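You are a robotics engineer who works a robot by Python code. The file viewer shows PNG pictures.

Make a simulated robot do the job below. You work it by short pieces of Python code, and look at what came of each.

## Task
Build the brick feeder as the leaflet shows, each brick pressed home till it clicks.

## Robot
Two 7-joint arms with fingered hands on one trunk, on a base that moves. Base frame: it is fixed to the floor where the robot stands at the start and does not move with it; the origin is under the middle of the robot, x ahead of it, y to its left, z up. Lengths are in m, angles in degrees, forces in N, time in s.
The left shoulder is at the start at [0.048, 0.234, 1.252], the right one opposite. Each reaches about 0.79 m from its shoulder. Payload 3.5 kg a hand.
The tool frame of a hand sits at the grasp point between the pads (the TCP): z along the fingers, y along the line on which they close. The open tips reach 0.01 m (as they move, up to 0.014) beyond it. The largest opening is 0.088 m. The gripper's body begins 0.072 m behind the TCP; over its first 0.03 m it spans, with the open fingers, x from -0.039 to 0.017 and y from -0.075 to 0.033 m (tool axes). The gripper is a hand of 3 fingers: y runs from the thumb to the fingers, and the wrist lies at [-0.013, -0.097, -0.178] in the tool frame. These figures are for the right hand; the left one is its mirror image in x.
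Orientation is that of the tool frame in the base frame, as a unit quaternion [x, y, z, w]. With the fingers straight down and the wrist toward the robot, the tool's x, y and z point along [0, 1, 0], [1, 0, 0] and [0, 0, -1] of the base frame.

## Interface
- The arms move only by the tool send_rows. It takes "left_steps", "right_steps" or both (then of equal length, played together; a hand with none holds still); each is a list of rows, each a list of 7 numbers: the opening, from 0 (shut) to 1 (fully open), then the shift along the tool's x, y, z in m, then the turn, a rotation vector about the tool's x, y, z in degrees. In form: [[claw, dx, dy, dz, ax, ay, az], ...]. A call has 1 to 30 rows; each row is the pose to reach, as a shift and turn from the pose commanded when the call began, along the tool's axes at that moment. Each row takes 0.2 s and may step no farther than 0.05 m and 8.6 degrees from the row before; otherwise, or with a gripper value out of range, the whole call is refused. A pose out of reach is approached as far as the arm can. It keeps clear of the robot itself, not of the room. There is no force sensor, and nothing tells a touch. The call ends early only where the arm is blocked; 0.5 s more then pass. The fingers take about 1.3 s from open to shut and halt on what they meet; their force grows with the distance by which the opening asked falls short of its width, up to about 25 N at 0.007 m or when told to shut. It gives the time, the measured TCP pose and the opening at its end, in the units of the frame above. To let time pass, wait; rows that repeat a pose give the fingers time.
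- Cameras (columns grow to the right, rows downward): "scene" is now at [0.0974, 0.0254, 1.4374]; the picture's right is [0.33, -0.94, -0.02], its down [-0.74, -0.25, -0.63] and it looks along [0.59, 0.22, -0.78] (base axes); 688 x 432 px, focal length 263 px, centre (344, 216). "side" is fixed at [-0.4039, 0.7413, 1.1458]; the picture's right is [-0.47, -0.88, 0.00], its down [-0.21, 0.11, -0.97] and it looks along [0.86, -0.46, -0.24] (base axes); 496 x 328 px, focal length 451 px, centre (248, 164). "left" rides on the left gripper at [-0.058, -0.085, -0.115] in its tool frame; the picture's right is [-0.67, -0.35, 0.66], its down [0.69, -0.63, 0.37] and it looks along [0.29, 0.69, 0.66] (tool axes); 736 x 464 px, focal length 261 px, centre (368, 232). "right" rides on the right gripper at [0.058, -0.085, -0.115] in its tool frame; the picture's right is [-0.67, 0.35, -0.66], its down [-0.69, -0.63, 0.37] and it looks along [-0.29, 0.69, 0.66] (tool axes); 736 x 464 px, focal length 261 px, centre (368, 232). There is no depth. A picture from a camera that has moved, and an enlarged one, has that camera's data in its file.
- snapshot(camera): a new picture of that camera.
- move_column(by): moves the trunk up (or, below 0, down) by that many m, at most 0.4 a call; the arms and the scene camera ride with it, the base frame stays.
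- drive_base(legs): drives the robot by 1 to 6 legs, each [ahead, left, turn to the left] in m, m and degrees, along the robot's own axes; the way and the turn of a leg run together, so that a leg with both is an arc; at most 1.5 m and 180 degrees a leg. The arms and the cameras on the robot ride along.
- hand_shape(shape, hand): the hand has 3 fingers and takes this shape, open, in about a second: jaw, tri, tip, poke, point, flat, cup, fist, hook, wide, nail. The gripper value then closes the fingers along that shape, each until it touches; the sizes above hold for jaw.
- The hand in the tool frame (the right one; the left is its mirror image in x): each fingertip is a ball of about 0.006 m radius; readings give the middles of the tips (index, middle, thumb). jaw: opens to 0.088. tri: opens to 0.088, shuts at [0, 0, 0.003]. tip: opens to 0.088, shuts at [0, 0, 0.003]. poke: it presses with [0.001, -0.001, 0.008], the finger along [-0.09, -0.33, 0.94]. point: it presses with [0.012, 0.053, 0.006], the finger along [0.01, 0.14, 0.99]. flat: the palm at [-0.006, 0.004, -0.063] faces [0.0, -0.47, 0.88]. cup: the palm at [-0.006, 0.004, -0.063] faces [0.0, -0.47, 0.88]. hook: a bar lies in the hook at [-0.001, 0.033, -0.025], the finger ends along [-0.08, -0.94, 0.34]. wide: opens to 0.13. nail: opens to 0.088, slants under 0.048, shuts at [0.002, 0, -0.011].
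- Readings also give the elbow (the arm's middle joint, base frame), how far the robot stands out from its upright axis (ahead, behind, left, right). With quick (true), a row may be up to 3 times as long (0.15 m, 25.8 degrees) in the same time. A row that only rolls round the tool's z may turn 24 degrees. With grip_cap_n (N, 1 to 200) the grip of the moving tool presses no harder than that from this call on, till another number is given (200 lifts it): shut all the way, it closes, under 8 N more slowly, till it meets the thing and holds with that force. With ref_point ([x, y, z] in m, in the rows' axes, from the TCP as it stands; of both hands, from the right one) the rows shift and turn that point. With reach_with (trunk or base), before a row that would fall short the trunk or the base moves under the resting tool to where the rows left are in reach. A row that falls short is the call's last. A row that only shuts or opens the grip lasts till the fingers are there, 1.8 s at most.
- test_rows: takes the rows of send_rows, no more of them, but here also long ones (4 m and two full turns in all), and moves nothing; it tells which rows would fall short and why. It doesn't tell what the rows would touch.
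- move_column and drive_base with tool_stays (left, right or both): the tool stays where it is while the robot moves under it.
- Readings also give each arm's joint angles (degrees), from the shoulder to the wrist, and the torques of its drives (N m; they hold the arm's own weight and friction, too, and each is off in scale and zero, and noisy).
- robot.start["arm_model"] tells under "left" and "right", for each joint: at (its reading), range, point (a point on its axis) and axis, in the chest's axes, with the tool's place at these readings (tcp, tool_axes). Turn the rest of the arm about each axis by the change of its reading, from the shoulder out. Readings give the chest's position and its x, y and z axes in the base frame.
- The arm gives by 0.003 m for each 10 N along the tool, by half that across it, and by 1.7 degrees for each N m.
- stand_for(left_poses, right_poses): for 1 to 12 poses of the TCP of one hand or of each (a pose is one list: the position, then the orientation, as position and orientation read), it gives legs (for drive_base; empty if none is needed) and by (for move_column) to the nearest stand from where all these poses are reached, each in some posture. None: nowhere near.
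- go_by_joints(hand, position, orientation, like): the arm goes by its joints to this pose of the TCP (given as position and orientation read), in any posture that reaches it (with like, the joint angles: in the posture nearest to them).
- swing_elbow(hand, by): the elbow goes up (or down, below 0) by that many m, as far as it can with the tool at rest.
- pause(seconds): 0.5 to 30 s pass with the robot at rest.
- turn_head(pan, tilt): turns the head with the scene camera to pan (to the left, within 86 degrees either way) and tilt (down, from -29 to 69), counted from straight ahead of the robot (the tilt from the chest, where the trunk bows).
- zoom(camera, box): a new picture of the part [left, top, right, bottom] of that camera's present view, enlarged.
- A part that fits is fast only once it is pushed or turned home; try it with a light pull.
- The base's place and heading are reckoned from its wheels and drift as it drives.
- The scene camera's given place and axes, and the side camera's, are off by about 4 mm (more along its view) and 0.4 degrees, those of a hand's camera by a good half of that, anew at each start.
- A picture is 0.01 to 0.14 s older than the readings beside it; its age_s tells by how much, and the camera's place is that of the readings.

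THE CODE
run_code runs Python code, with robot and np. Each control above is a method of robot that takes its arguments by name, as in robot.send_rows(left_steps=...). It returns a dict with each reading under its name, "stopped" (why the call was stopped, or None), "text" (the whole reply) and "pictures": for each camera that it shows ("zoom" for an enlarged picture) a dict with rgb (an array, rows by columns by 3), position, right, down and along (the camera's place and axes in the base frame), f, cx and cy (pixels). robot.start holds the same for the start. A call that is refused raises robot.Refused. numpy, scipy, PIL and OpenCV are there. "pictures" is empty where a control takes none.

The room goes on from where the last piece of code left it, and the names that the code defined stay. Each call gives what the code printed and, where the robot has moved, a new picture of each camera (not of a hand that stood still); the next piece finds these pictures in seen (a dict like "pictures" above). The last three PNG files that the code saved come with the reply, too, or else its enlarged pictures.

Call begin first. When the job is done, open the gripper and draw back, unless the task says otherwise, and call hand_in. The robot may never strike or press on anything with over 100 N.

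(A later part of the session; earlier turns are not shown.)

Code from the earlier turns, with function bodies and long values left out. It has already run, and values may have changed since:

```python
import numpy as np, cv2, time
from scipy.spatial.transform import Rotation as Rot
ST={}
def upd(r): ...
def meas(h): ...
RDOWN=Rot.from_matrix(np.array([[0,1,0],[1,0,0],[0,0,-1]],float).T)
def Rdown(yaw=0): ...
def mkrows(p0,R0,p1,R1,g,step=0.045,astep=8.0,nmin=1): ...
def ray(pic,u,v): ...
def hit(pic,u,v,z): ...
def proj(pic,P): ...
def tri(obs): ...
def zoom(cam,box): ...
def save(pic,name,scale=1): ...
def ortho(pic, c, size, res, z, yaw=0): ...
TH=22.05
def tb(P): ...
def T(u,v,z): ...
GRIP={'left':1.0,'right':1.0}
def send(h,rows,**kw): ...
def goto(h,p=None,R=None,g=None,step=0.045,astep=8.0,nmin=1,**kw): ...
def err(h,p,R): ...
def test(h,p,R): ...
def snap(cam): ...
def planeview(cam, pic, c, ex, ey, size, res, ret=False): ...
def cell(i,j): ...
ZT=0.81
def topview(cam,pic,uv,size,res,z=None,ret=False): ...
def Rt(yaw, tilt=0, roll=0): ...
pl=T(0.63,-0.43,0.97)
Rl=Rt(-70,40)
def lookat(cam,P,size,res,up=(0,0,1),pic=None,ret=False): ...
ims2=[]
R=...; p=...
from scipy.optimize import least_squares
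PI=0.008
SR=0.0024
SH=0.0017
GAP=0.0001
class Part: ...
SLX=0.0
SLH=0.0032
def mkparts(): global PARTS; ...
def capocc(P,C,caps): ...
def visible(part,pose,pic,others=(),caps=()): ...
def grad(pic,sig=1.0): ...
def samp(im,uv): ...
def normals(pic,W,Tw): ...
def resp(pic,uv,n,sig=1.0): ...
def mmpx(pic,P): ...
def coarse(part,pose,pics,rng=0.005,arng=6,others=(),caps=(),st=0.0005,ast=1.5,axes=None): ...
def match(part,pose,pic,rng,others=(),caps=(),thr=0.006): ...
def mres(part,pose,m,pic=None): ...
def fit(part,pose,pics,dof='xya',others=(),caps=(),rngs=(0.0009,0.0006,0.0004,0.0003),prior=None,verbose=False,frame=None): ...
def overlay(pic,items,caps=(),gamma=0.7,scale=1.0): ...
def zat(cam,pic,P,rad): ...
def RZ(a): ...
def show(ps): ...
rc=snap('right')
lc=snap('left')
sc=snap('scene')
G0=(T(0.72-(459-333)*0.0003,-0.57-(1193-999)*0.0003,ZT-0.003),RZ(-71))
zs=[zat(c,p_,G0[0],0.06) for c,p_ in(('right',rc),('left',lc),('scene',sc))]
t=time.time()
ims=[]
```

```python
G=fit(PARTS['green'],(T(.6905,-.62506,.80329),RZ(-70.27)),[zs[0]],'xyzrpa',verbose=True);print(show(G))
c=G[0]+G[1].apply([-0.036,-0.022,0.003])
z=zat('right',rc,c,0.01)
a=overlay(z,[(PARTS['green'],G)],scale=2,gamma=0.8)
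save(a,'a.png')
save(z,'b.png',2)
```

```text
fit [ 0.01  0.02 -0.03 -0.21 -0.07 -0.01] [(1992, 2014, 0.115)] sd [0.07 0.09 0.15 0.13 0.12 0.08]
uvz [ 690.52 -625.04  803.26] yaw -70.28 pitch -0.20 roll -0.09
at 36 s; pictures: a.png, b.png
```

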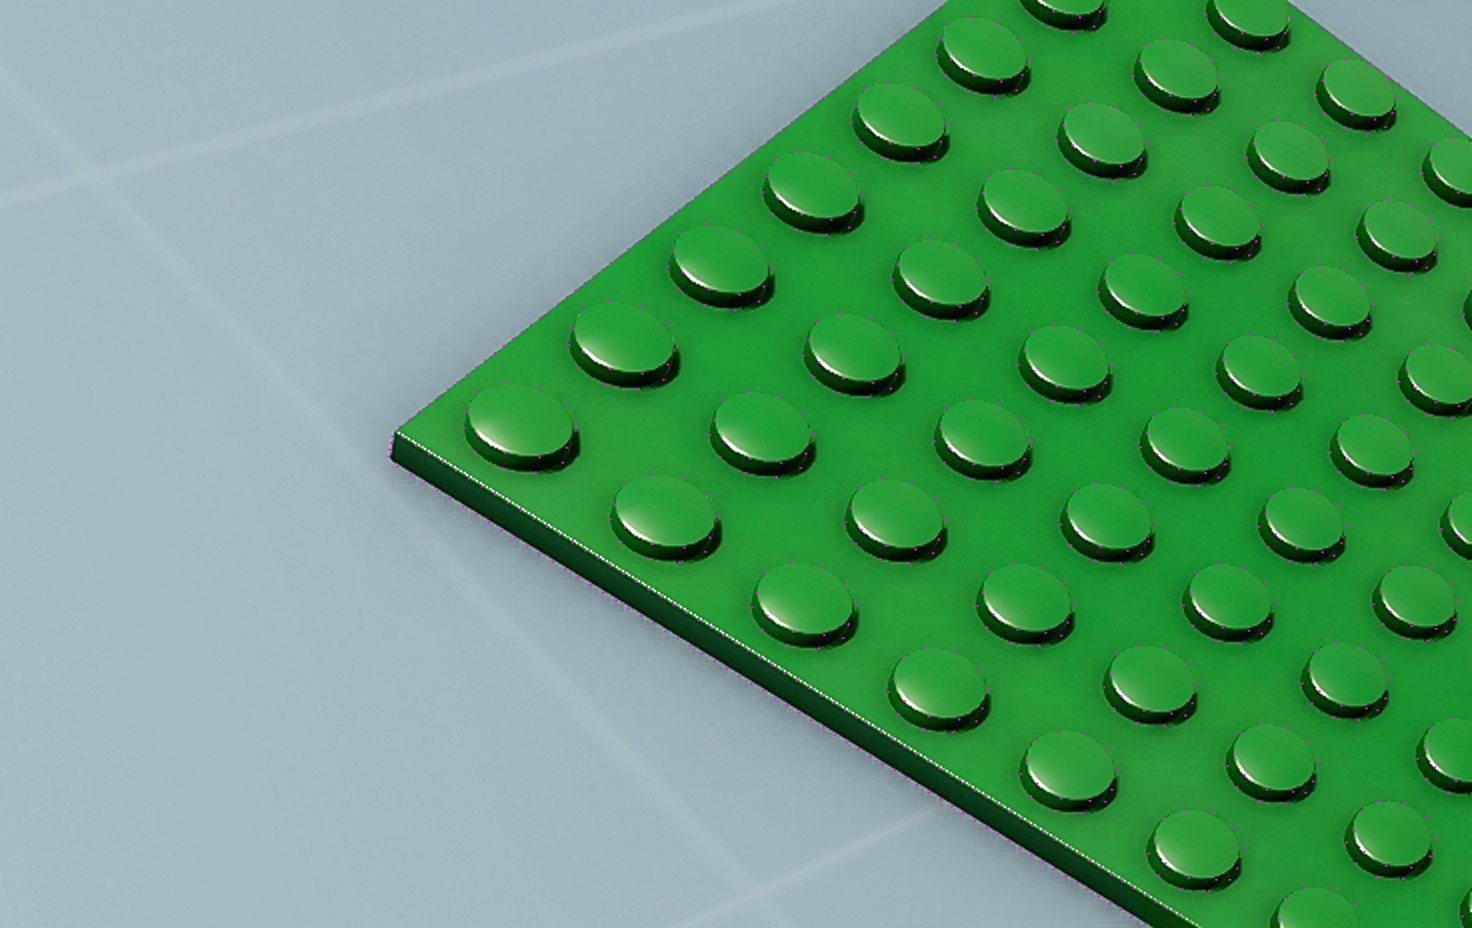

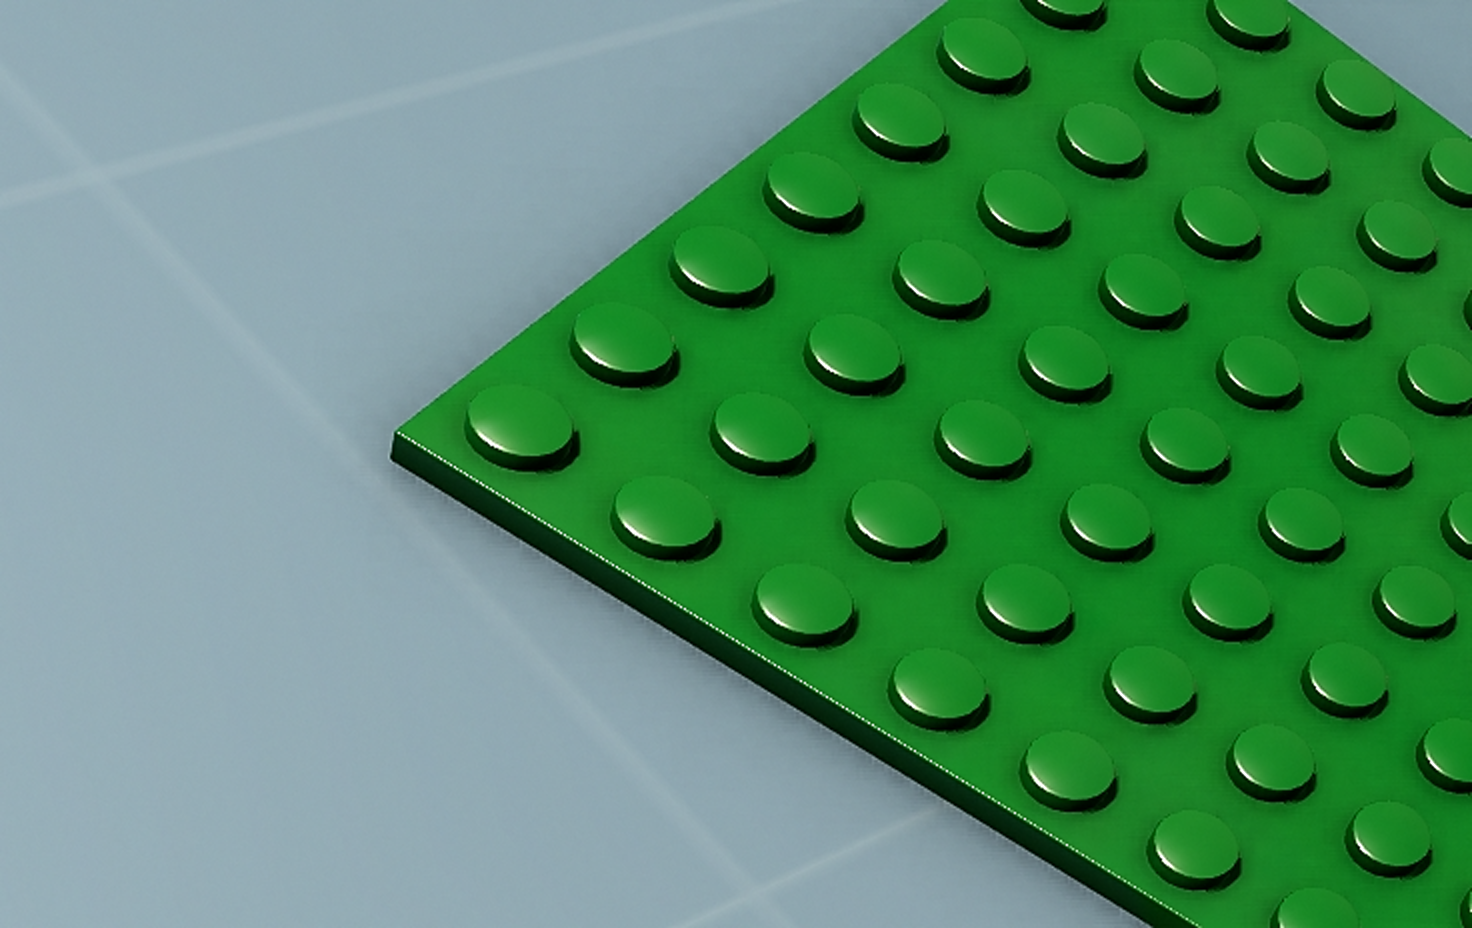

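```python
def grad(pic,sig=1.0):
    key='h%.1f'%sig
    if key not in pic:
        im=((np.asarray(pic['rgb']).astype(np.float32)+8)/255)**0.75*1.8
        im=cv2.GaussianBlur(im,(0,0),sig)
        pic[key]=(cv2.Sobel(im,cv2.CV_32F,1,0,ksize=3)/8,cv2.Sobel(im,cv2.CV_32F,0,1,ksize=3)/8)
    return pic[key]
CAL=[]
def calview(h,yaw,tilt,roll,off):
    R=Rt(yaw,tilt,roll);p=G[0]-R.apply(off)
    r=goto(h,p,R);r=upd(robot.pause(seconds=0.5))
    pic=snap(h);z=zat(h,pic,G[0],0.06)
    CAL.append(dict(h=h,z=z,pic=pic,tcp=meas(h),j=ST[h+'_joint angles']))
    print(tb(p),err(h,p,R),ST[h+'_joint angles'])
for a in[(10,0,0,[0.07,0,0.06]),(35,0,0,[0.07,0,0.05]),(60,0,0,[0.07,0.0,0.06]),(20,0,0,[0.09,0.04,0.11]),(20,15,0,[0.07,-0.02,0.08]),(-10,0,0,[0.07,-0.01,0.05]),(-35,0,0,[0.07,0,0.06]),(0,-10,10,[0.07,0.03,0.07]),(10,0,-12,[0.08,-0.03,0.06]),(10,0,0,[0.07,0,0.06])]:
    calview('right',*a)
```

```text
[ 0.7027 -0.694   0.8633] (array([-2.01,  1.63,  1.94]), array([-0.07, -0.36,  0.05])) [38.5, 27.2, -10.7, 65.8, 51.2, -70.2, 18.7]
[ 0.7307 -0.6824  0.8533] (array([ 2.3 , -0.03,  0.54]), array([ 0.  ,  0.  , -0.15])) [53.6, 25.4, -9.4, 33.7, 73.5, -65.4, -28.4]
[ 0.7511 -0.66    0.8633] (array([ -5.39, -20.42,  -7.16]), array([  0.11,  -0.01, -18.51])) [63.3, 23.4, -6.7, 14.3, 78.3, -64.4, -46.3]
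[ 0.6837 -0.7233  0.9133] (array([-2.14, -1.28,  3.94]), array([-0.1 ,  0.05,  0.05])) [36.8, 35.2, -8.0, 73.9, 68.1, -80.3, 10.7]
[ 0.7132 -0.6913  0.8857] (array([ 0.18,  2.  , -2.11]), array([ 0.15,  0.1 , -0.25])) [33.7, 28.5, -6.9, 69.2, 59.8, -54.8, -4.0]
[ 0.6882 -0.6957  0.8533] (array([ 0.95, -0.63,  0.34]), array([-0.14, -0.18,  0.29])) [34.5, 19.4, -3.9, 71.4, 31.3, -77.1, 41.0]
[ 0.6504 -0.6824  0.8633] (array([-0.87, -2.08, -1.36]), array([-0.05,  0.25, -0.12])) [30.5, 11.6, -3.2, 82.1, 17.7, -97.2, 74.0]
[ 0.6731 -0.7069  0.8641] (array([ 0.64,  1.15, -0.62]), array([-0.09, -0.43, -0.09])) [38.4, 23.7, 1.5, 64.3, 56.1, -86.3, 27.1]
[ 0.7315 -0.6846  0.8786] (array([ 0.01,  0.23, -0.18]), array([0.2 , 0.22, 0.12])) [44.7, 22.0, -10.7, 60.0, 36.3, -71.4, 19.0]
[ 0.7027 -0.694   0.8633] (array([ 0.09, -1.37, -0.36]), array([-0.2 ,  0.11,  0.21])) [38.5, 24.1, -5.1, 64.8, 48.9, -72.6, 15.3]
at 55 s; pictures: scene, right, side, 116_zoom.png, 120_zoom.png, 124_zoom.png
```

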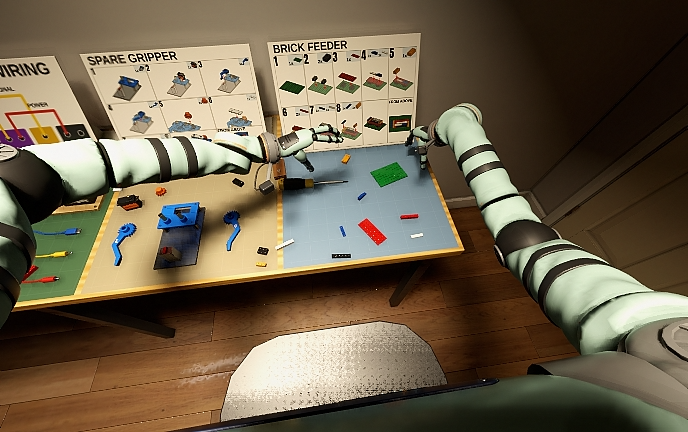

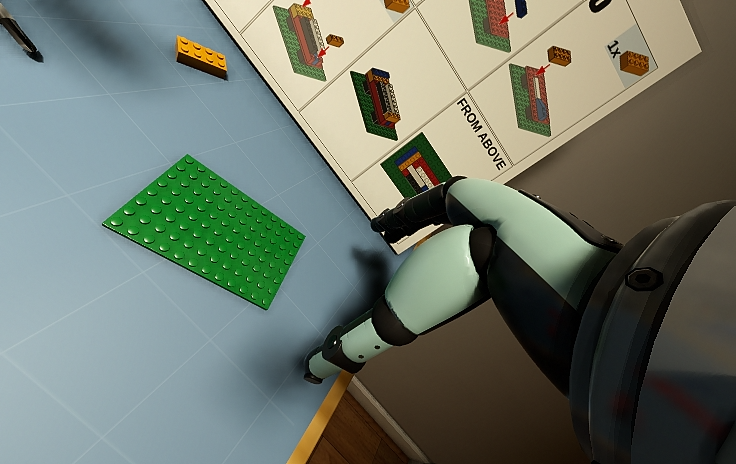

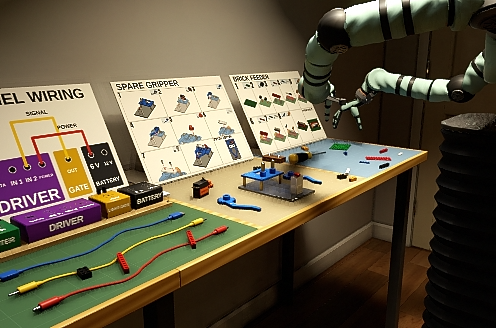

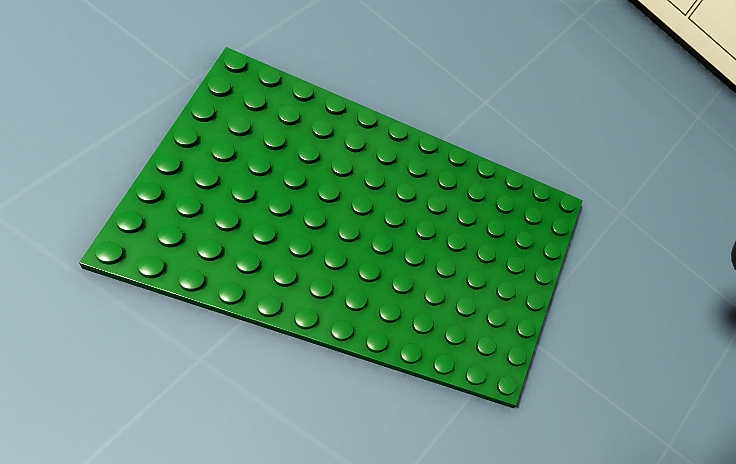

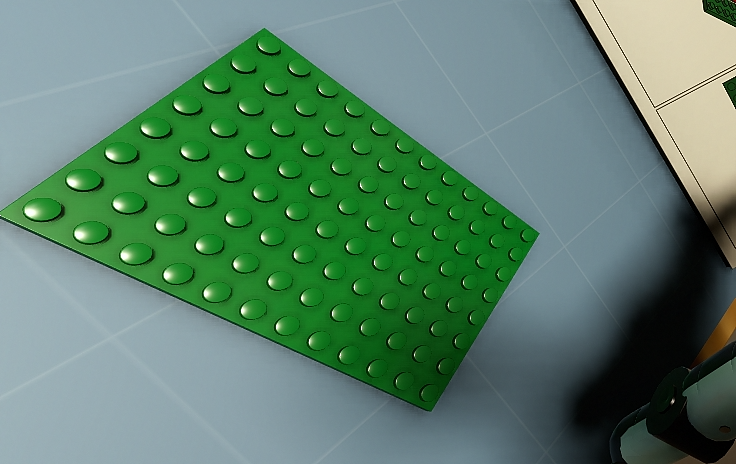

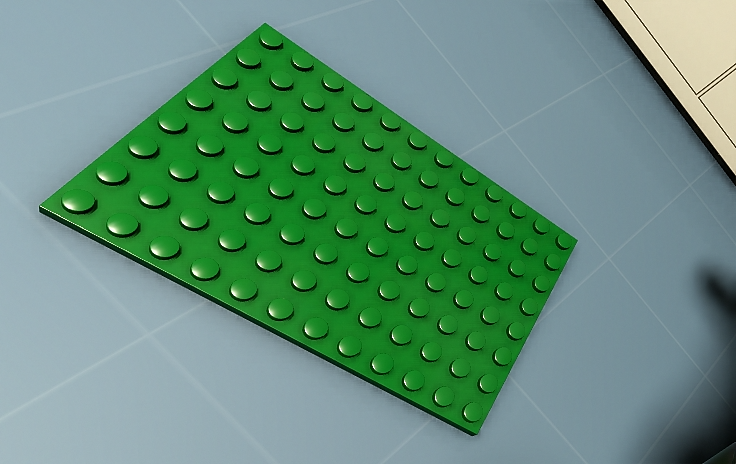

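```python
GP=PARTS['green']
def fitg(part,ps,pics,rng=0.006,dof='xyzrpa',**kw):
    g=coarse(part,ps,pics,rng=rng,arng=1.5,st=0.0007,ast=0.75,**{k:v for k,v in kw.items() if k in('others','caps')})
    g=fit(part,g,pics,dof,rngs=(0.0012,0.0009,0.0006),**{k:v for k,v in kw.items() if k in('others','caps')})
    return fit(part,g,pics,dof,rngs=(0.0005,0.0004,0.0003),**kw)
for c in CAL:
    c['g']=fitg(GP,G,[c['z']],verbose=True);c['m']=fit.ms[0];print(show(c['g']))
def camR(pic):
    return Rot.from_matrix(np.array([pic['right'],pic['down'],pic['along']]).T)
def corr(pic,d):
    Rc=camR(pic);M=(Rc*Rot.from_rotvec(d[3:],degrees=True)).as_matrix()
    q=dict(pic);q['position']=np.array(pic['position'])+Rc.apply(np.array(d[:3])*0.001);q['right'],q['down'],q['along']=M.T;return q
def handeye(cal,Gfix=None):
    def res(x):
        gp=G[0]+x[6:9]*0.001;gR=Rot.from_rotvec([0,0,x[9]],degrees=True)*RZ(-70.3);o=[]
        for c in cal:
            Rc=camR(c['z']);pc=Rc.inv().apply(c['g'][0]-c['z']['position']);Rg=Rc.inv()*c['g'][1]
            q=corr(c['z'],x[:6]);Rq=camR(q)
            o.append(np.r_[(q['position']+Rq.apply(pc)-gp)*1000,(Rq*Rg*gR.inv()).as_rotvec(degrees=True)*2.5])
        return np.concatenate(o)
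    s=least_squares(lambda x:np.r_[res(x),x[:3]/3*0.3,x[3:6]/0.3*0.3],np.zeros(10),diff_step=None,x_scale=1,method='lm')
    print(s.x,np.sqrt(np.diag(np.linalg.inv(s.jac.T@s.jac)))*res(s.x).std());print(np.round(res(s.x).reshape(-1,6),2))
    return s.x
XR=handeye(CAL)
print(tb(G[0]+XR[6:9]*0.001))
```

```text
fit [-0.01  0.02 -0.03 -0.04 -0.07 -0.02] [(2005, 2014, 0.082)] sd [0.04 0.05 0.11 0.14 0.15 0.07]
uvz [ 692.15 -625.19  803.21] yaw -70.40 pitch -0.19 roll 0.06
fit [-0.   -0.02  0.02 -0.    0.03  0.01] [(1962, 2004, 0.145)] sd [0.04 0.09 0.17 0.19 0.14 0.07]
uvz [ 690.19 -625.63  803.42] yaw -70.17 pitch -0.02 roll -0.67
fit [ 0.    0.01 -0.02  0.02  0.    0.  ] [(1981, 2005, 0.085)] sd [0.04 0.07 0.15 0.18 0.13 0.06]
uvz [ 690.74 -624.07  802.52] yaw -70.36 pitch -0.02 roll 0.09
fit [-0.   -0.04  0.03  0.04  0.05  0.03] [(1952, 2018, 0.149)] sd [0.06 0.1  0.19 0.16 0.13 0.08]
uvz [ 690.57 -626.11  804.83] yaw -70.22 pitch 0.13 roll -0.70
fit [-0.    0.02 -0.02 -0.02 -0.04 -0.02] [(1994, 2016, 0.107)] sd [0.05 0.07 0.12 0.13 0.12 0.08]
uvz [ 689.9  -625.86  804.08] yaw -70.35 pitch -0.13 roll -0.12
fit [ 0.    0.02 -0.04 -0.02 -0.06 -0.01] [(1992, 2004, 0.088)] sd [0.04 0.05 0.12 0.14 0.19 0.06]
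uvz [ 690.94 -625.86  804.01] yaw -70.34 pitch -0.04 roll -0.11
fit [ 0.04  0.04 -0.07 -0.16 -0.   -0.07] [(2091, 2106, 0.106)] sd [0.06 0.03 0.13 0.12 0.17 0.05]
uvz [ 689.96 -626.7   802.92] yaw -70.44 pitch -0.14 roll -0.15
fit [ 0.   -0.01  0.01  0.02  0.03  0.02] [(1971, 2014, 0.11)] sd [0.05 0.06 0.14 0.17 0.15 0.07]
uvz [ 690.88 -625.77  803.73] yaw -70.22 pitch 0.04 roll -0.49
fit [ 0.01  0.03 -0.04 -0.17  0.02 -0.04] [(1968, 1987, 0.147)] sd [0.04 0.04 0.13 0.19 0.22 0.05]
uvz [ 690.27 -623.83  803.44] yaw -70.29 pitch 0.48 roll -0.40
fit [-0.01  0.02 -0.02 -0.03 -0.05 -0.02] [(1996, 2015, 0.081)] sd [0.04 0.05 0.11 0.14 0.15 0.07]
uvz [ 690.46 -624.79  803.01] yaw -70.36 pitch -0.05 roll 0.01
[-2.956   2.5643  0.9809  0.2327  0.0855 -0.0163 -0.9068 -0.7728 -2.9274  0.1176] [1.1717 0.6901 0.968  0.2125 0.1294 0.2115 0.4838 0.4977 1.405  0.3169]
[[ 1.27  0.7  -0.34  0.05 -0.84 -0.21]
 [-0.09 -0.96 -0.12 -0.7   0.96  0.37]
 [-0.03  0.62 -1.02  0.6  -0.41 -0.12]
 [ 0.25 -0.79  1.46 -0.54  1.17  0.24]
 [ 0.24 -0.37  0.24 -0.12 -0.41 -0.1 ]
 [ 0.24  0.03  0.42 -0.11 -0.36 -0.07]
 [-0.29 -0.48 -0.61 -0.58 -0.47 -0.31]
 [-0.45  0.24  0.64 -0.43  0.49  0.13]
 [-0.66  0.6  -0.15  0.5   1.19  0.16]
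 [-0.49  0.41 -0.52  0.25 -0.52 -0.1 ]]
[ 0.6894 -0.6254  0.8003]
at 55 s; pictures: none, as the robot has not moved
```

```python
def polar(part,pose,pic,idx,W,uv,n):
    p,R=pose;Cl=R.inv().apply(np.array(pic['position'])-p);V=Cl-part.P[idx];V/=np.linalg.norm(V,axis=1)[:,None]
    N1,N2=part.N1[idx],part.N2[idx];d1=(V*N1).sum(1);d2=(V*N2).sum(1)
    top=((N1[:,2]>0.5)&(abs(N2[:,2])<0.1)&(d2>0))|((N2[:,2]>0.5)&(abs(N1[:,2])<0.1)&(d1>0))
    base=(part.K[idx]==2)|(N1[:,2]<-0.5)|(N2[:,2]<-0.5)
    up=proj(pic,W+R.apply([0,0,1e-4]))-uv
    return np.sign((up*n).sum(1))*np.where(top,1,np.where(base,-1,0))
def resp(pic,uv,n,sig=1.0,pol=None):
    gx,gy=grad(pic,sig);a=samp(gx,uv);b=samp(gy,uv)
    g=a*n[...,0:1]+b*n[...,1:2]
    gn=np.linalg.norm(g,axis=-1);gt=np.linalg.norm(-a*n[...,1:2]+b*n[...,0:1],axis=-1)
    r=np.maximum(gn-0.7*gt,0)
    if pol is not None: r=r*np.where(g.sum(-1)*pol<0,0.12,1)
    return r
def coarse(part,pose,pics,rng=0.005,arng=6,others=(),caps=(),st=0.0005,ast=1.5,axes=None):
    p,R=pose;best=(-1,None);g=np.arange(-rng,rng+1e-9,st)
    ax=np.eye(3)[:2] if axes is None else np.array(axes)
    off=np.array([a*ax[0]+b*ax[1] for a in g for b in g])
    ids=[visible(part,pose,pic,others,caps) for pic in pics]
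    for da in np.arange(-arng,arng+1e-9,ast):
        R2=Rot.from_euler('z',da,degrees=True)*R;sc=np.zeros(len(off))
        for pic,idx in zip(pics,ids):
            if len(idx)<5: continue
            if len(idx)>500:
                e=idx[part.K[idx]==0];s_=idx[part.K[idx]>0];rs=np.random.RandomState(0)
                idx=np.r_[rs.permutation(e)[:250],rs.permutation(s_)[:250]]
            W=R2.apply(part.P[idx])+p;uv,n=normals(pic,W,R2.apply(part.T[idx]));pol=polar(part,(p,R2),pic,idx,W,uv,n)
            uv=proj(pic,W[None]+off[:,None]);sig=max(1.0,round(mmpx(pic,p)*st*1000*0.5,1))
            r=resp(pic,uv,n[None],sig,pol[None])*sig;sc+=(np.minimum(r,0.15)**0.7*np.where(part.K[idx]==0,1,0.6)).mean(1)
        i=sc.argmax()
        if sc[i]>best[0]: best=(sc[i],(p+off[i],R2))
    coarse.score=best[0]
    return best[1]
def match(part,pose,pic,rng,others=(),caps=(),thr=0.005):
    p,R=pose;idx=visible(part,pose,pic,others,caps)
    if len(idx)<3: return None
    W=R.apply(part.P[idx])+p;uv,n=normals(pic,W,R.apply(part.T[idx]));k=mmpx(pic,p);pol=polar(part,pose,pic,idx,W,uv,n)
    m=max(2.0,rng*1000*k);s=np.arange(-np.ceil(m)-1,np.ceil(m)+1.01,0.5)
    r=resp(pic,uv[:,None]+s[None,:,None]*n[:,None],n[:,None],1.0,pol[:,None])
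    pk=(r[:,1:-1]>=r[:,:-2])&(r[:,1:-1]>r[:,2:]);sc=r[:,1:-1]*pk*np.exp(-0.5*(s[1:-1]/m)**2*1.5)
    j=sc.argmax(1)+1;i=np.arange(len(j));v=r[i,j];ok=(sc.max(1)>0)&(v>thr)
    jl=np.clip(j-2,0,len(s)-1);jr=np.clip(j+2,0,len(s)-1)
    den=r[i,jl]-2*v+r[i,jr];d=s[j]+np.clip(0.5*(r[i,jl]-r[i,jr])/np.where(abs(den)<1e-9,-1,den),-.5,.5)
    w=np.minimum(v/max(0.02,np.percentile(v,60)),1)*np.where(part.K[idx]==0,1,0.7)
    return dict(idx=idx[ok],uv=(uv+d[:,None]*n)[ok],n=n[ok],w=w[ok],pic=pic,k=k,tot=len(idx))
G=(T(.6906,-.6253,.8033),RZ(-70.35))
for c in CAL:
    c['g']=fitg(GP,G,[c['z']],rng=0.003,verbose=True);c['m']=fit.ms[0];print(show(c['g']))
XR=handeye(CAL)
print(tb(G[0]+XR[6:9]*0.001))
# model dims
def dims(x):
    q=Part(12,8,x[0]*.001,gap=x[1]*.001,sr=x[2]*.001,sh=x[3]*.001);return q
m=CAL[0]['m']
for K in(0,1,2):
    for c in CAL[:4]:
        m=c['m'];k=GP.K[m['idx']]==K;r=mres(GP,c['g'],m)/m['k'];print(K,np.round(np.percentile(r[k],[10,50,90]),2),end=' | ')
    print()
```

```text
fit [ 0. -0. -0. -0.  0. -0.] [(2008, 2014, 0.078)] sd [0.04 0.05 0.11 0.14 0.16 0.07]
uvz [ 692.15 -625.16  803.21] yaw -70.43 pitch -0.30 roll 0.07
fit [ 0.    0.02 -0.03  0.02  0.    0.01] [(1969, 2005, 0.143)] sd [0.05 0.1  0.19 0.21 0.16 0.08]
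uvz [ 690.16 -625.62  803.49] yaw -70.18 pitch -0.11 roll -0.72
fit [ 0.    0.04 -0.07  0.04 -0.01  0.01] [(1955, 2003, 0.149)] sd [0.05 0.12 0.22 0.22 0.17 0.07]
uvz [ 690.49 -624.93  803.87] yaw -70.31 pitch 0.01 roll -0.88
fit [-0.   -0.04  0.04  0.01  0.04  0.02] [(1947, 2018, 0.15)] sd [0.08 0.12 0.24 0.19 0.15 0.09]
uvz [ 690.5  -626.09  804.94] yaw -70.31 pitch -0.07 roll -0.74
fit [ 0.    0.   -0.01 -0.   -0.   -0.  ] [(1999, 2018, 0.11)] sd [0.06 0.09 0.14 0.14 0.13 0.08]
uvz [ 689.93 -625.81  804.02] yaw -70.39 pitch -0.20 roll -0.08
fit [ 0. -0. -0.  0.  0.  0.] [(1997, 2004, 0.084)] sd [0.04 0.05 0.12 0.14 0.19 0.06]
uvz [ 690.96 -625.84  803.97] yaw -70.37 pitch -0.14 roll -0.05
fit [ 0.   -0.   -0.01 -0.   -0.   -0.  ] [(2092, 2106, 0.087)] sd [0.06 0.03 0.13 0.12 0.17 0.05]
uvz [ 690.03 -626.76  802.83] yaw -70.36 pitch -0.03 roll -0.15
fit [ 0.   -0.01  0.    0.01  0.02  0.01] [(1982, 2013, 0.112)] sd [0.05 0.07 0.16 0.18 0.17 0.08]
uvz [ 690.86 -625.72  803.73] yaw -70.26 pitch -0.10 roll -0.46
fit [-0.   -0.   -0.   -0.   -0.01 -0.  ] [(1980, 1988, 0.148)] sd [0.03 0.04 0.12 0.18 0.23 0.06]
uvz [ 690.31 -623.74  803.3 ] yaw -70.32 pitch 0.11 roll -0.49
fit [ 0.   -0.   -0.    0.    0.01  0.  ] [(2002, 2015, 0.075)] sd [0.04 0.05 0.11 0.14 0.15 0.07]
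uvz [ 690.46 -624.76  803.01] yaw -70.39 pitch -0.16 roll 0.02
[-2.6125  2.8985  1.1717  0.3115  0.0977  0.044  -0.6976 -0.7297 -2.7357  0.1081] [1.1958 0.7039 0.9876 0.2171 0.1324 0.216  0.4937 0.5077 1.4334 0.3238]
[[ 1.28  0.77 -0.47  0.1  -1.12 -0.24]
 [-0.08 -0.75 -0.18 -0.69  0.92  0.37]
 [ 0.09 -0.02  0.2  -0.73  1.51  0.06]
 [ 0.23 -0.59  1.52 -0.74  0.86  0.04]
 [ 0.27 -0.19  0.1   0.06 -0.65 -0.11]
 [ 0.18 -0.04  0.24  0.01 -0.8  -0.09]
 [-0.38 -0.71 -0.83 -0.28 -0.5  -0.07]
 [-0.46  0.27  0.45 -0.43  0.09  0.  ]
 [-0.64  0.76 -0.39 -0.12  0.66  0.18]
 [-0.48  0.49 -0.64  0.3  -0.8  -0.14]]
[ 0.6897 -0.6257  0.8006]
0 [-0.02  0.04  0.08] | 0 [-0.22  0.07  0.14] | 0 [-0.3   0.06  0.14] | 0 [-0.15  0.07  0.18] | 
1 [-0.09  0.17  0.4 ] | 1 [-0.33  0.03  0.49] | 1 [-0.37  0.01  0.49] | 1 [-0.34  0.05  0.46] | 
2 [-0.27 -0.05  0.03] | 2 [-0.39  0.02  0.23] | 2 [-0.32  0.05  0.26] | 2 [-0.38  0.    0.28] |
at 55 s; pictures: none, as the robot has not moved
```

```python
c=CAL[2];m=c['m']
im=cv2.resize(np.asarray(c['z']['rgb']),None,fx=4,fy=4,interpolation=cv2.INTER_CUBIC)
for (u,v),k in zip(m['uv']*4-0.5,GP.K[m['idx']]): cv2.circle(im,(int(u),int(v)),1,[(255,0,0),(255,0,255),(255,255,0)][k],-1)
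uv=proj(c['z'],c['g'][1].apply(GP.P[m['idx']])+c['g'][0])*4-0.5
for u,v in uv: cv2.circle(im,(int(u),int(v)),1,(0,0,255),-1)
print(uv.min(0),uv.max(0))
u0,v0=uv[uv[:,0].argmin()].astype(int)
save(im[max(0,v0-450):v0+350,max(0,u0-30):u0+1200],'a.png')
```

```text
[533.8391 236.0595] [2188.5979 1811.2189]
at 55 s; pictures: a.png
```

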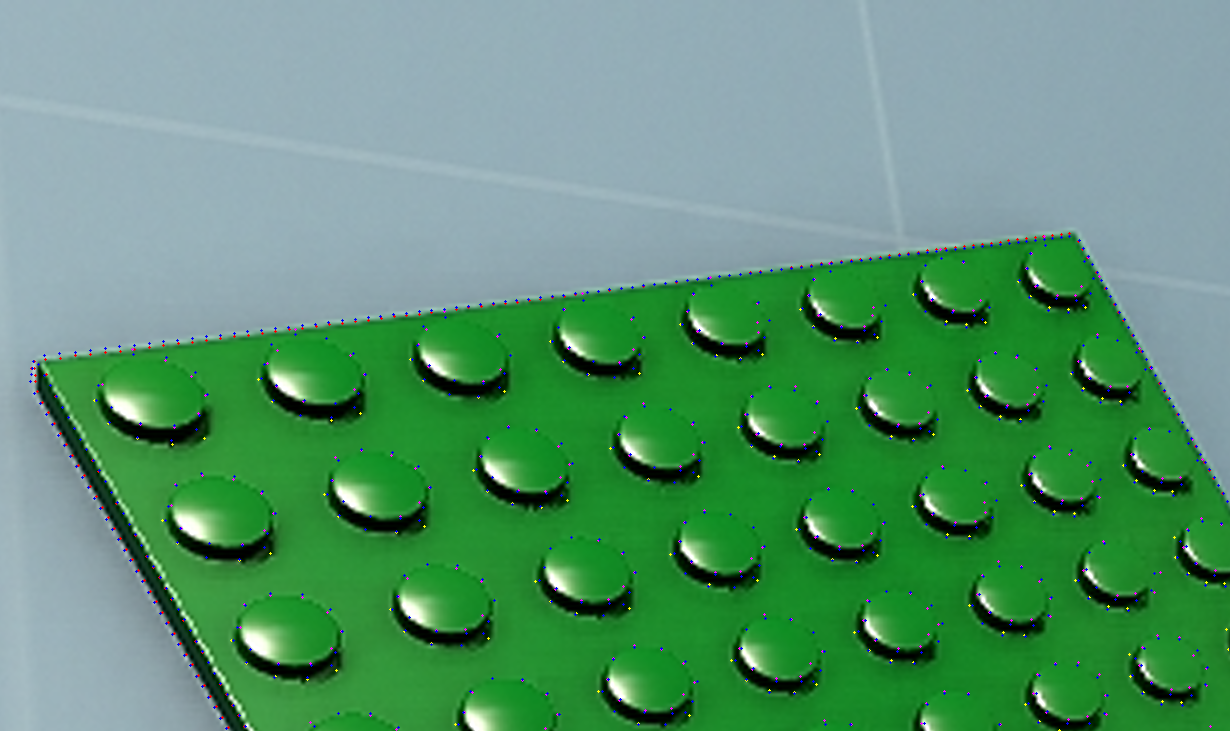

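```python
KW=np.array([1,0.25,0.12])
def match(part,pose,pic,rng,others=(),caps=(),thr=0.005):
    p,R=pose;idx=visible(part,pose,pic,others,caps)
    if len(idx)<3: return None
    W=R.apply(part.P[idx])+p;uv,n=normals(pic,W,R.apply(part.T[idx]));k=mmpx(pic,p);pol=polar(part,pose,pic,idx,W,uv,n)
    m=max(3.0,rng*1000*k);s=np.arange(-np.ceil(m)-1,np.ceil(m)+1.01,0.5)
    r=resp(pic,uv[:,None]+s[None,:,None]*n[:,None],n[:,None],1.0,pol[:,None])
    pk=(r[:,1:-1]>=r[:,:-2])&(r[:,1:-1]>r[:,2:]);sc=r[:,1:-1]*pk*np.exp(-0.5*(s[1:-1]/m)**2)
    j=sc.argmax(1)+1;i=np.arange(len(j));v=r[i,j];ok=(sc.max(1)>0)&(v>thr)&(v>0.5*r.max(1))
    jl=np.clip(j-2,0,len(s)-1);jr=np.clip(j+2,0,len(s)-1)
    den=r[i,jl]-2*v+r[i,jr];d=s[j]+np.clip(0.5*(r[i,jl]-r[i,jr])/np.where(abs(den)<1e-9,-1,den),-.5,.5)
    w=np.minimum(v/max(0.02,np.percentile(v,60)),1)*KW[part.K[idx]]
    return dict(idx=idx[ok],uv=(uv+d[:,None]*n)[ok],n=n[ok],w=w[ok],pic=pic,k=k,tot=len(idx))
for c in CAL:
    c['g']=fitg(GP,G,[c['z']],rng=0.003,verbose=True);c['m']=m=fit.ms[0];k=GP.K[m['idx']]==0;print(show(c['g']),np.round(np.percentile(mres(GP,c['g'],m)[k]/m['k'],[10,50,90]),2))
XR=handeye(CAL)
print(tb(G[0]+XR[6:9]*0.001))
```

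```text
fit [-0. -0.  0.  0.  0. -0.] [(1982, 2014, 0.08)] sd [0.05 0.06 0.12 0.17 0.2  0.08]
uvz [ 692.15 -625.18  803.2 ] yaw -70.41 pitch -0.25 roll 0.05 [-0.01  0.03  0.08]
fit [-0.  0. -0.  0.  0.  0.] [(1938, 2002, 0.195)] sd [0.06 0.08 0.18 0.26 0.16 0.09]
uvz [ 690.26 -625.76  803.36] yaw -70.06 pitch 0.33 roll -0.67 [-0.05  0.07  0.14]
fit [ 0.    0.   -0.01  0.01  0.    0.  ] [(1897, 2002, 0.221)] sd [0.06 0.08 0.21 0.28 0.16 0.09]
uvz [ 690.62 -625.15  803.76] yaw -70.17 pitch 0.54 roll -0.81 [-0.07  0.07  0.14]
fit [-0.    0.   -0.01  0.01  0.    0.01] [(1932, 2017, 0.172)] sd [0.07 0.1  0.2  0.19 0.15 0.1 ]
uvz [ 690.57 -626.18  804.85] yaw -70.20 pitch 0.24 roll -0.74 [-0.03  0.06  0.18]
fit [-0.  0. -0. -0. -0. -0.] [(1977, 2014, 0.112)] sd [0.06 0.1  0.16 0.17 0.17 0.11]
uvz [ 689.89 -625.9   804.09] yaw -70.29 pitch -0.03 roll -0.17 [-0.02  0.03  0.14]
fit [-0. -0.  0. -0.  0. -0.] [(1980, 2004, 0.082)] sd [0.05 0.06 0.15 0.16 0.25 0.08]
uvz [ 690.95 -625.84  803.97] yaw -70.36 pitch -0.12 roll -0.07 [-0.03  0.    0.03]
fit [-0.    0.   -0.    0.   -0.01 -0.  ] [(2100, 2106, 0.092)] sd [0.07 0.03 0.18 0.14 0.24 0.06]
uvz [ 690.03 -626.76  802.82] yaw -70.36 pitch 0.01 roll -0.18 [-0.17 -0.02  0.03]
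fit [-0.   -0.   -0.    0.01  0.01  0.01] [(1974, 2014, 0.127)] sd [0.05 0.07 0.15 0.21 0.18 0.09]
uvz [ 690.87 -625.81  803.75] yaw -70.17 pitch 0.18 roll -0.51 [-0.03  0.05  0.11]
fit [-0.   -0.   -0.    0.   -0.01 -0.  ] [(1963, 1988, 0.148)] sd [0.04 0.05 0.16 0.2  0.32 0.07]
uvz [ 690.31 -623.73  803.27] yaw -70.33 pitch 0.06 roll -0.44 [-0.18 -0.02  0.02]
fit [ 0.   -0.   -0.    0.    0.01  0.  ] [(1982, 2015, 0.08)] sd [0.05 0.06 0.12 0.17 0.19 0.08]
uvz [ 690.46 -624.78  803.  ] yaw -70.36 pitch -0.09 roll 0.00 [-0.01  0.02  0.08]
[-2.8803  2.5323  1.2541  0.3095  0.1604 -0.1277 -0.5466 -0.6757 -2.9081  0.2583] [1.2596 0.7417 1.0404 0.2293 0.1394 0.2278 0.52   0.5347 1.5103 0.3417]
[[ 1.24  0.82 -0.43 -0.19 -1.2  -0.34]
 [-0.07 -0.73 -0.28 -0.03  1.24  0.52]
 [ 0.13 -0.05  0.12  0.17  1.92  0.27]
 [ 0.28 -0.63  1.4  -0.46  1.12  0.19]
 [ 0.28 -0.24  0.26 -0.13 -0.49 -0.13]
 [ 0.17 -0.    0.27 -0.4  -0.8  -0.22]
 [-0.37 -0.74 -0.81 -0.65 -0.28 -0.22]
 [-0.48  0.27  0.49 -0.32  0.48  0.16]
 [-0.66  0.76 -0.4  -0.49  0.33 -0.01]
 [-0.52  0.54 -0.62  0.03 -0.86 -0.22]]
[ 0.6898 -0.6257  0.8004]
at 55 s; pictures: none, as the robot has not moved
```

```python
def subset(part,keep):
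    import copy;q=copy.copy(part)
    for a in('P','T','N1','N2','K'): setattr(q,a,getattr(part,a)[keep])
    return q
GT=subset(GP,GP.P[:,2]>0.003)
for c in CAL:
    c['g']=fitg(GT,G,[c['z']],rng=0.003,verbose=False);m=fit.ms[0];k=GT.K[m['idx']]==0
    GB=subset(GP,GP.P[:,2]<1e-5);mb=match(GB,c['g'],c['z'],0.001)
    r0=mres(GB,c['g'],mb);r1=mres(GB,(c['g'][0]+[0,0,0.001],c['g'][1]),mb);dz=-r0/(r1-r0)
    print(show(c['g']),np.round(np.percentile(mres(GT,c['g'],m)[k]/m['k'],[10,50,90]),2),np.round(np.percentile(dz,[10,50,90]),2))
XR=handeye(CAL)
print(tb(G[0]+XR[6:9]*0.001))
```

```text
uvz [ 692.1  -625.2   803.24] yaw -70.40 pitch -0.24 roll 0.09 [-0.02 -0.    0.02] [0.3  0.34 0.37]
uvz [ 690.15 -625.82  803.53] yaw -70.11 pitch 0.18 roll -0.69 [-0.09  0.    0.08] [0.46 0.59 0.69]
uvz [ 690.49 -625.22  803.98] yaw -70.22 pitch 0.33 roll -0.91 [-0.09  0.    0.09] [0.47 0.63 0.75]
uvz [ 690.44 -626.24  804.99] yaw -70.25 pitch 0.14 roll -0.65 [-0.05  0.    0.05] [0.52 0.58 0.68]
uvz [ 689.79 -625.96  804.19] yaw -70.29 pitch -0.05 roll -0.13 [-0.04 -0.    0.03] [0.33 0.39 0.43]
uvz [ 690.95 -625.84  803.97] yaw -70.35 pitch -0.12 roll -0.07 [-0.03 -0.    0.03] [-0.08  0.05  0.14]
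uvz [ 690.22 -626.84  802.54] yaw -70.34 pitch -0.06 roll -0.11 [-0.05 -0.    0.06] [-1.54 -0.93 -0.69]
uvz [ 690.8  -625.84  803.82] yaw -70.18 pitch 0.13 roll -0.45 [-0.04  0.    0.03] [0.37 0.5  0.64]
uvz [ 690.39 -623.69  803.18] yaw -70.31 pitch -0.03 roll -0.53 [-0.06 -0.    0.04] [-1.21 -1.11 -1.  ]
uvz [ 690.41 -624.81  803.04] yaw -70.36 pitch -0.09 roll 0.05 [-0.02 -0.    0.02] [0.31 0.34 0.38]
[-2.7171  2.7817  1.4116  0.2944  0.1388 -0.0712 -0.4574 -0.912  -2.9561  0.2087] [1.2611 0.7425 1.0416 0.2297 0.1397 0.2283 0.5207 0.5354 1.5119 0.3424]
[[ 1.23  0.81 -0.44 -0.01 -1.19 -0.3 ]
 [-0.04 -0.72 -0.16 -0.3   1.14  0.43]
 [ 0.17 -0.05  0.3  -0.34  1.85  0.16]
 [ 0.24 -0.67  1.51 -0.44  0.89  0.08]
 [ 0.27 -0.25  0.31 -0.01 -0.47 -0.07]
 [ 0.12 -0.01  0.24 -0.28 -0.74 -0.16]
 [-0.32 -0.75 -1.13 -0.53 -0.55 -0.14]
 [-0.56  0.23  0.48 -0.25  0.36  0.14]
 [-0.58  0.87 -0.48 -0.7   0.42  0.05]
 [-0.53  0.53 -0.63  0.2  -0.86 -0.19]]
[ 0.6898 -0.626   0.8003]
at 55 s; pictures: none, as the robot has not moved
```

```python
for ci in(0,1,2,3):
    c=CAL[ci];m=match(GT,c['g'],c['z'],0.0008);r=mres(GT,c['g'],m)/m['k'];P=GT.P[m['idx']];K=GT.K[m['idx']]
    out=(np.sign(((proj(c['z'],c['g'][1].apply(P*[1.01,1.01,1])+c['g'][0])-proj(c['z'],c['g'][1].apply(P)+c['g'][0]))*m['n']).sum(1)))
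    r=-r*out
    print(ci,'cx',c['z']['cx'],c['z']['cy'],c['z']['f'],c['z']['age_s'])
    for nm,k,ax in[('x-',P[:,0]<-0.0478,1),('x+',P[:,0]>0.0478,1),('y-',P[:,1]<-0.0318,0),('y+',P[:,1]>0.0318,0)]:
        k=k&(K==0);o=np.argsort(P[k,ax]);print('  ',nm,k.sum(),np.round([np.median(a) for a in np.array_split(r[k][o],6)],2))
c=CAL[1];save(overlay(c['z'],[(GT,c['g'])],scale=2),'a.png')
```

```text
0 cx 735.7 213.9 674.6 0.092
   x- 91 [ 0.01 -0.    0.   -0.   -0.01 -0.02]
   x+ 91 [ 0.   -0.02 -0.    0.01 -0.   -0.  ]
   y- 136 [ 0.02  0.01 -0.   -0.01 -0.   -0.01]
   y+ 136 [ 0.01  0.01  0.01 -0.01 -0.01 -0.02]
1 cx 690.6 239.9 597.8 0.099
   x- 91 [-0.1  -0.04 -0.    0.05  0.1   0.13]
   x+ 91 [-0.09 -0.05  0.01  0.08  0.12  0.13]
   y- 136 [-0.05 -0.01  0.01  0.01 -0.01 -0.01]
   y+ 135 [-0.05 -0.03 -0.01 -0.02 -0.    0.01]
2 cx 693.6 230.1 605.9 0.104
   x- 91 [-0.13 -0.07  0.01  0.07  0.13  0.18]
   x+ 91 [-0.06 -0.02  0.02  0.06  0.09  0.11]
   y- 136 [-0.07 -0.03  0.    0.01  0.   -0.  ]
   y+ 135 [-0.07 -0.04 -0.01 -0.01  0.    0.01]
3 cx 868.2 312.5 917.9 0.09
   x- 91 [-0.06 -0.03 -0.01  0.02  0.04  0.06]
   x+ 91 [-0.07 -0.04  0.    0.05  0.1   0.11]
   y- 136 [-0.02  0.01 -0.01 -0.   -0.01 -0.01]
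   y+ 135 [-0.02 -0.01 -0.01 -0.02 -0.01 -0.02]
at 55 s; pictures: a.png
```

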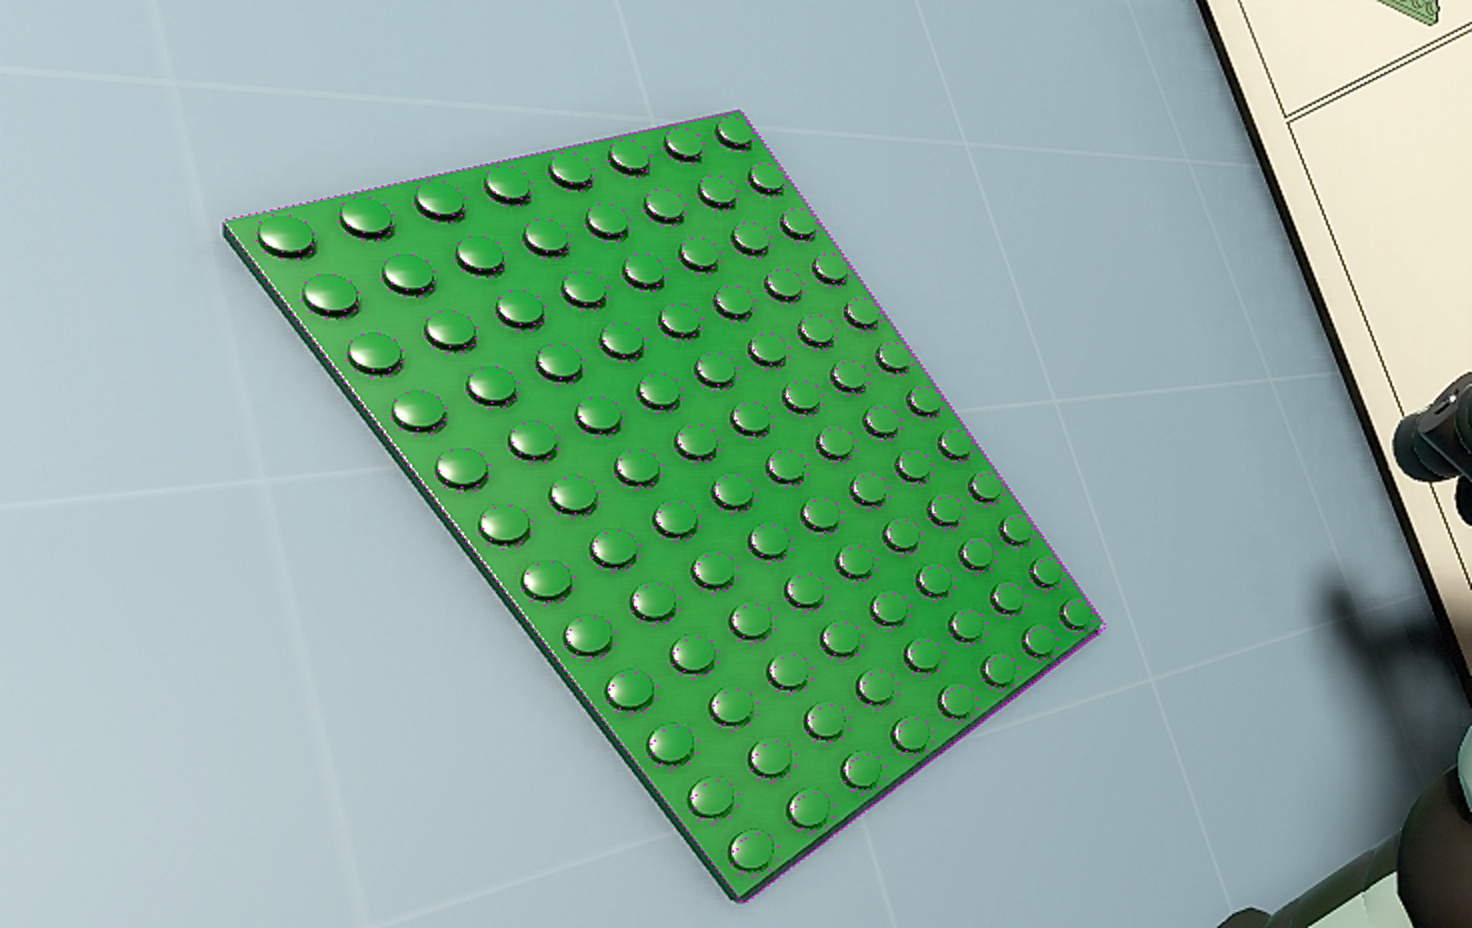

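```python
def match(part,pose,pic,rng,others=(),caps=(),thr=0.005):
    p,R=pose;idx=visible(part,pose,pic,others,caps)
    if len(idx)<3: return None
    W=R.apply(part.P[idx])+p;uv,n=normals(pic,W,R.apply(part.T[idx]));k=mmpx(pic,p)
    N1,N2=part.N1[idx],part.N2[idx]
    t1=(N1[:,2]>0.5)&(abs(N2[:,2])<0.1);t2=(N2[:,2]>0.5)&(abs(N1[:,2])<0.1);top=(t1|t2)&(part.K[idx]==0)
    o=np.where(t1[:,None],N2,N1);sg=np.sign(((proj(pic,W+R.apply(o)*1e-4)-uv)*n).sum(1));n=n*np.where(top&(sg<0),-1,1)[:,None]
    pol=polar(part,pose,pic,idx,W,uv,n)
    m=max(3.0,rng*1000*k);ext=np.ceil(m+0.35*k)+1;s=np.arange(-ext,np.ceil(m)+1.01,0.5)
    r=resp(pic,uv[:,None]+s[None,:,None]*n[:,None],n[:,None],1.0,pol[:,None])
    r=r*np.where(top[:,None],s[None]>=-min(ext,max(m,0.8*k))-1,s[None]>=-m-1)
    pk=(r[:,1:-1]>=r[:,:-2])&(r[:,1:-1]>r[:,2:])&(r[:,:-2]>0);sc=r[:,1:-1]*pk*np.exp(-0.5*(s[1:-1]/m)**2)
    j=sc.argmax(1)+1;i=np.arange(len(j));v=r[i,j]
    first=pk&(r[:,1:-1]>0.33*v[:,None])&(s[None,1:-1]>s[j][:,None]-0.9*k)
    j=np.where(top&first.any(1),first.argmax(1)+1,j);v=r[i,j]
    ok=(sc.max(1)>0)&(v>thr)&(v>0.3*r.max(1))
    jl=np.clip(j-2,0,len(s)-1);jr=np.clip(j+2,0,len(s)-1)
    den=r[i,jl]-2*v+r[i,jr];d=s[j]+np.clip(0.5*(r[i,jl]-r[i,jr])/np.where(abs(den)<1e-9,-1,den),-.5,.5)
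    w=np.minimum(v/max(0.02,np.percentile(v,50)),1)*KW[part.K[idx]]*np.where(part.P[idx,2]<1e-5,BW,1)
    return dict(idx=idx[ok],uv=(uv+d[:,None]*n)[ok],n=n[ok],w=w[ok],pic=pic,k=k,tot=len(idx))
BW=0.4
for c in CAL:
    c['g']=fitg(GT,G,[c['z']],rng=0.003,verbose=False);m=fit.ms[0];k=GT.K[m['idx']]==0
    print(show(c['g']),np.round(np.percentile(mres(GT,c['g'],m)[k]/m['k'],[10,50,90]),2))
XR=handeye(CAL)
print(tb(G[0]+XR[6:9]*0.001))
```

```text
uvz [ 692.1  -625.2   803.24] yaw -70.40 pitch -0.24 roll 0.09 [-0.02  0.    0.02]
uvz [ 690.17 -625.79  803.45] yaw -70.08 pitch 0.25 roll -0.64 [-0.09  0.    0.07]
uvz [ 690.49 -625.22  803.99] yaw -70.22 pitch 0.32 roll -0.91 [-0.11  0.    0.08]
uvz [ 690.51 -626.17  804.85] yaw -70.21 pitch 0.21 roll -0.61 [-0.03  0.    0.04]
uvz [ 689.79 -625.97  804.2 ] yaw -70.29 pitch -0.04 roll -0.14 [-0.03 -0.    0.04]
uvz [ 690.95 -625.84  803.97] yaw -70.34 pitch -0.12 roll -0.08 [-0.03  0.    0.03]
uvz [ 690.23 -626.84  802.52] yaw -70.33 pitch -0.08 roll -0.10 [-0.05 -0.    0.05]
uvz [ 690.8  -625.84  803.82] yaw -70.18 pitch 0.13 roll -0.46 [-0.04  0.01  0.03]
uvz [ 690.4  -623.69  803.18] yaw -70.30 pitch -0.02 roll -0.56 [-0.05  0.    0.05]
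uvz [ 690.41 -624.81  803.04] yaw -70.36 pitch -0.09 roll 0.05 [-0.02  0.    0.02]
[-2.7676  2.7462  1.4009  0.279   0.1456 -0.0734 -0.4715 -0.9015 -3.0041  0.2078] [1.2499 0.736  1.0325 0.2276 0.1384 0.2262 0.5161 0.5307 1.4986 0.3393]
[[ 1.22  0.8  -0.41 -0.05 -1.2  -0.33]
 [-0.03 -0.7  -0.21 -0.13  1.15  0.49]
 [ 0.16 -0.07  0.33 -0.38  1.83  0.13]
 [ 0.28 -0.62  1.38 -0.26  0.91  0.16]
 [ 0.26 -0.27  0.34 -0.02 -0.45 -0.09]
 [ 0.12 -0.    0.26 -0.32 -0.72 -0.18]
 [-0.31 -0.74 -1.13 -0.57 -0.55 -0.15]
 [-0.57  0.22  0.5  -0.28  0.37  0.13]
 [-0.58  0.87 -0.46 -0.76  0.48  0.05]
 [-0.54  0.52 -0.6   0.17 -0.86 -0.21]]
[ 0.6898 -0.626   0.8003]
at 55 s; pictures: none, as the robot has not moved
```

```python
c=CAL[1];g=c['g']
print('camera in plate frame',g[1].inv().apply(c['z']['position']-g[0]))
for y in(-0.02,0.02):
    xs=np.arange(0.045,0.0505,0.00025);uv=proj(c['z'],g[1].apply(np.c_[xs,np.full_like(xs,y+0.004),np.full_like(xs,0.0032)])+g[0])
    print(np.c_[xs*1000,samp(np.asarray(c['z']['rgb']).astype(np.float32),uv)].round(1).T)
save(np.asarray(c['z']['rgb'])[290:464,330:580],'a.png',5)
```

```text
camera in plate frame [ 0.0342 -0.0793  0.1646]
[[ 45.   45.2  45.5  45.8  46.   46.2  46.5  46.8  47.   47.2  47.5  47.8  48.   48.2  48.5  48.8  49.   49.2  49.5  49.8  50.   50.2  50.5]
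 [ 24.5  24.3  24.   24.2  24.2  24.3  27.7  36.2  16.8  19.   27.7  45.9 108.8 117.3 118.5 123.2 128.  132.3 133.5 135.2 137.5 140.8 141.9]
 [124.4 126.  126.3 127.3 128.  129.4 130.8 123.   72.2  43.9  40.6  59.4 127.4 140.3 142.3 146.5 150.7 154.3 155.5 156.5 158.6 162.3 163.1]
 [ 36.   37.   36.2  36.1  37.   38.1  41.7  49.5  27.4  27.7  38.7  62.4 132.9 147.3 149.3 153.4 157.4 161.2 162.7 163.8 165.5 168.7 169.1]]
[[ 45.   45.2  45.5  45.8  46.   46.2  46.5  46.8  47.   47.2  47.5  47.8  48.   48.2  48.5  48.8  49.   49.2  49.5  49.8  50.   50.2  50.5]
 [  9.4   8.    8.6   9.    8.8   8.7  10.7  20.1  25.7  18.5  23.7  26.8  52.  116.6 112.2 107.5 110.4 114.3 117.2 120.1 121.8 122.1 122.6]
 [118.1 118.3 120.1 120.8 120.8 121.  120.8 121.7 103.2  67.   48.   41.5  68.1 137.3 135.3 132.4 135.5 138.8 141.7 145.1 146.8 147.3 148.4]
 [ 26.7  26.4  28.   28.8  28.8  27.9  29.5  38.   41.4  31.9  35.8  40.9  71.8 143.2 142.9 140.7 144.3 147.8 150.7 154.1 155.8 156.2 156.6]]
at 55 s; pictures: a.png
```

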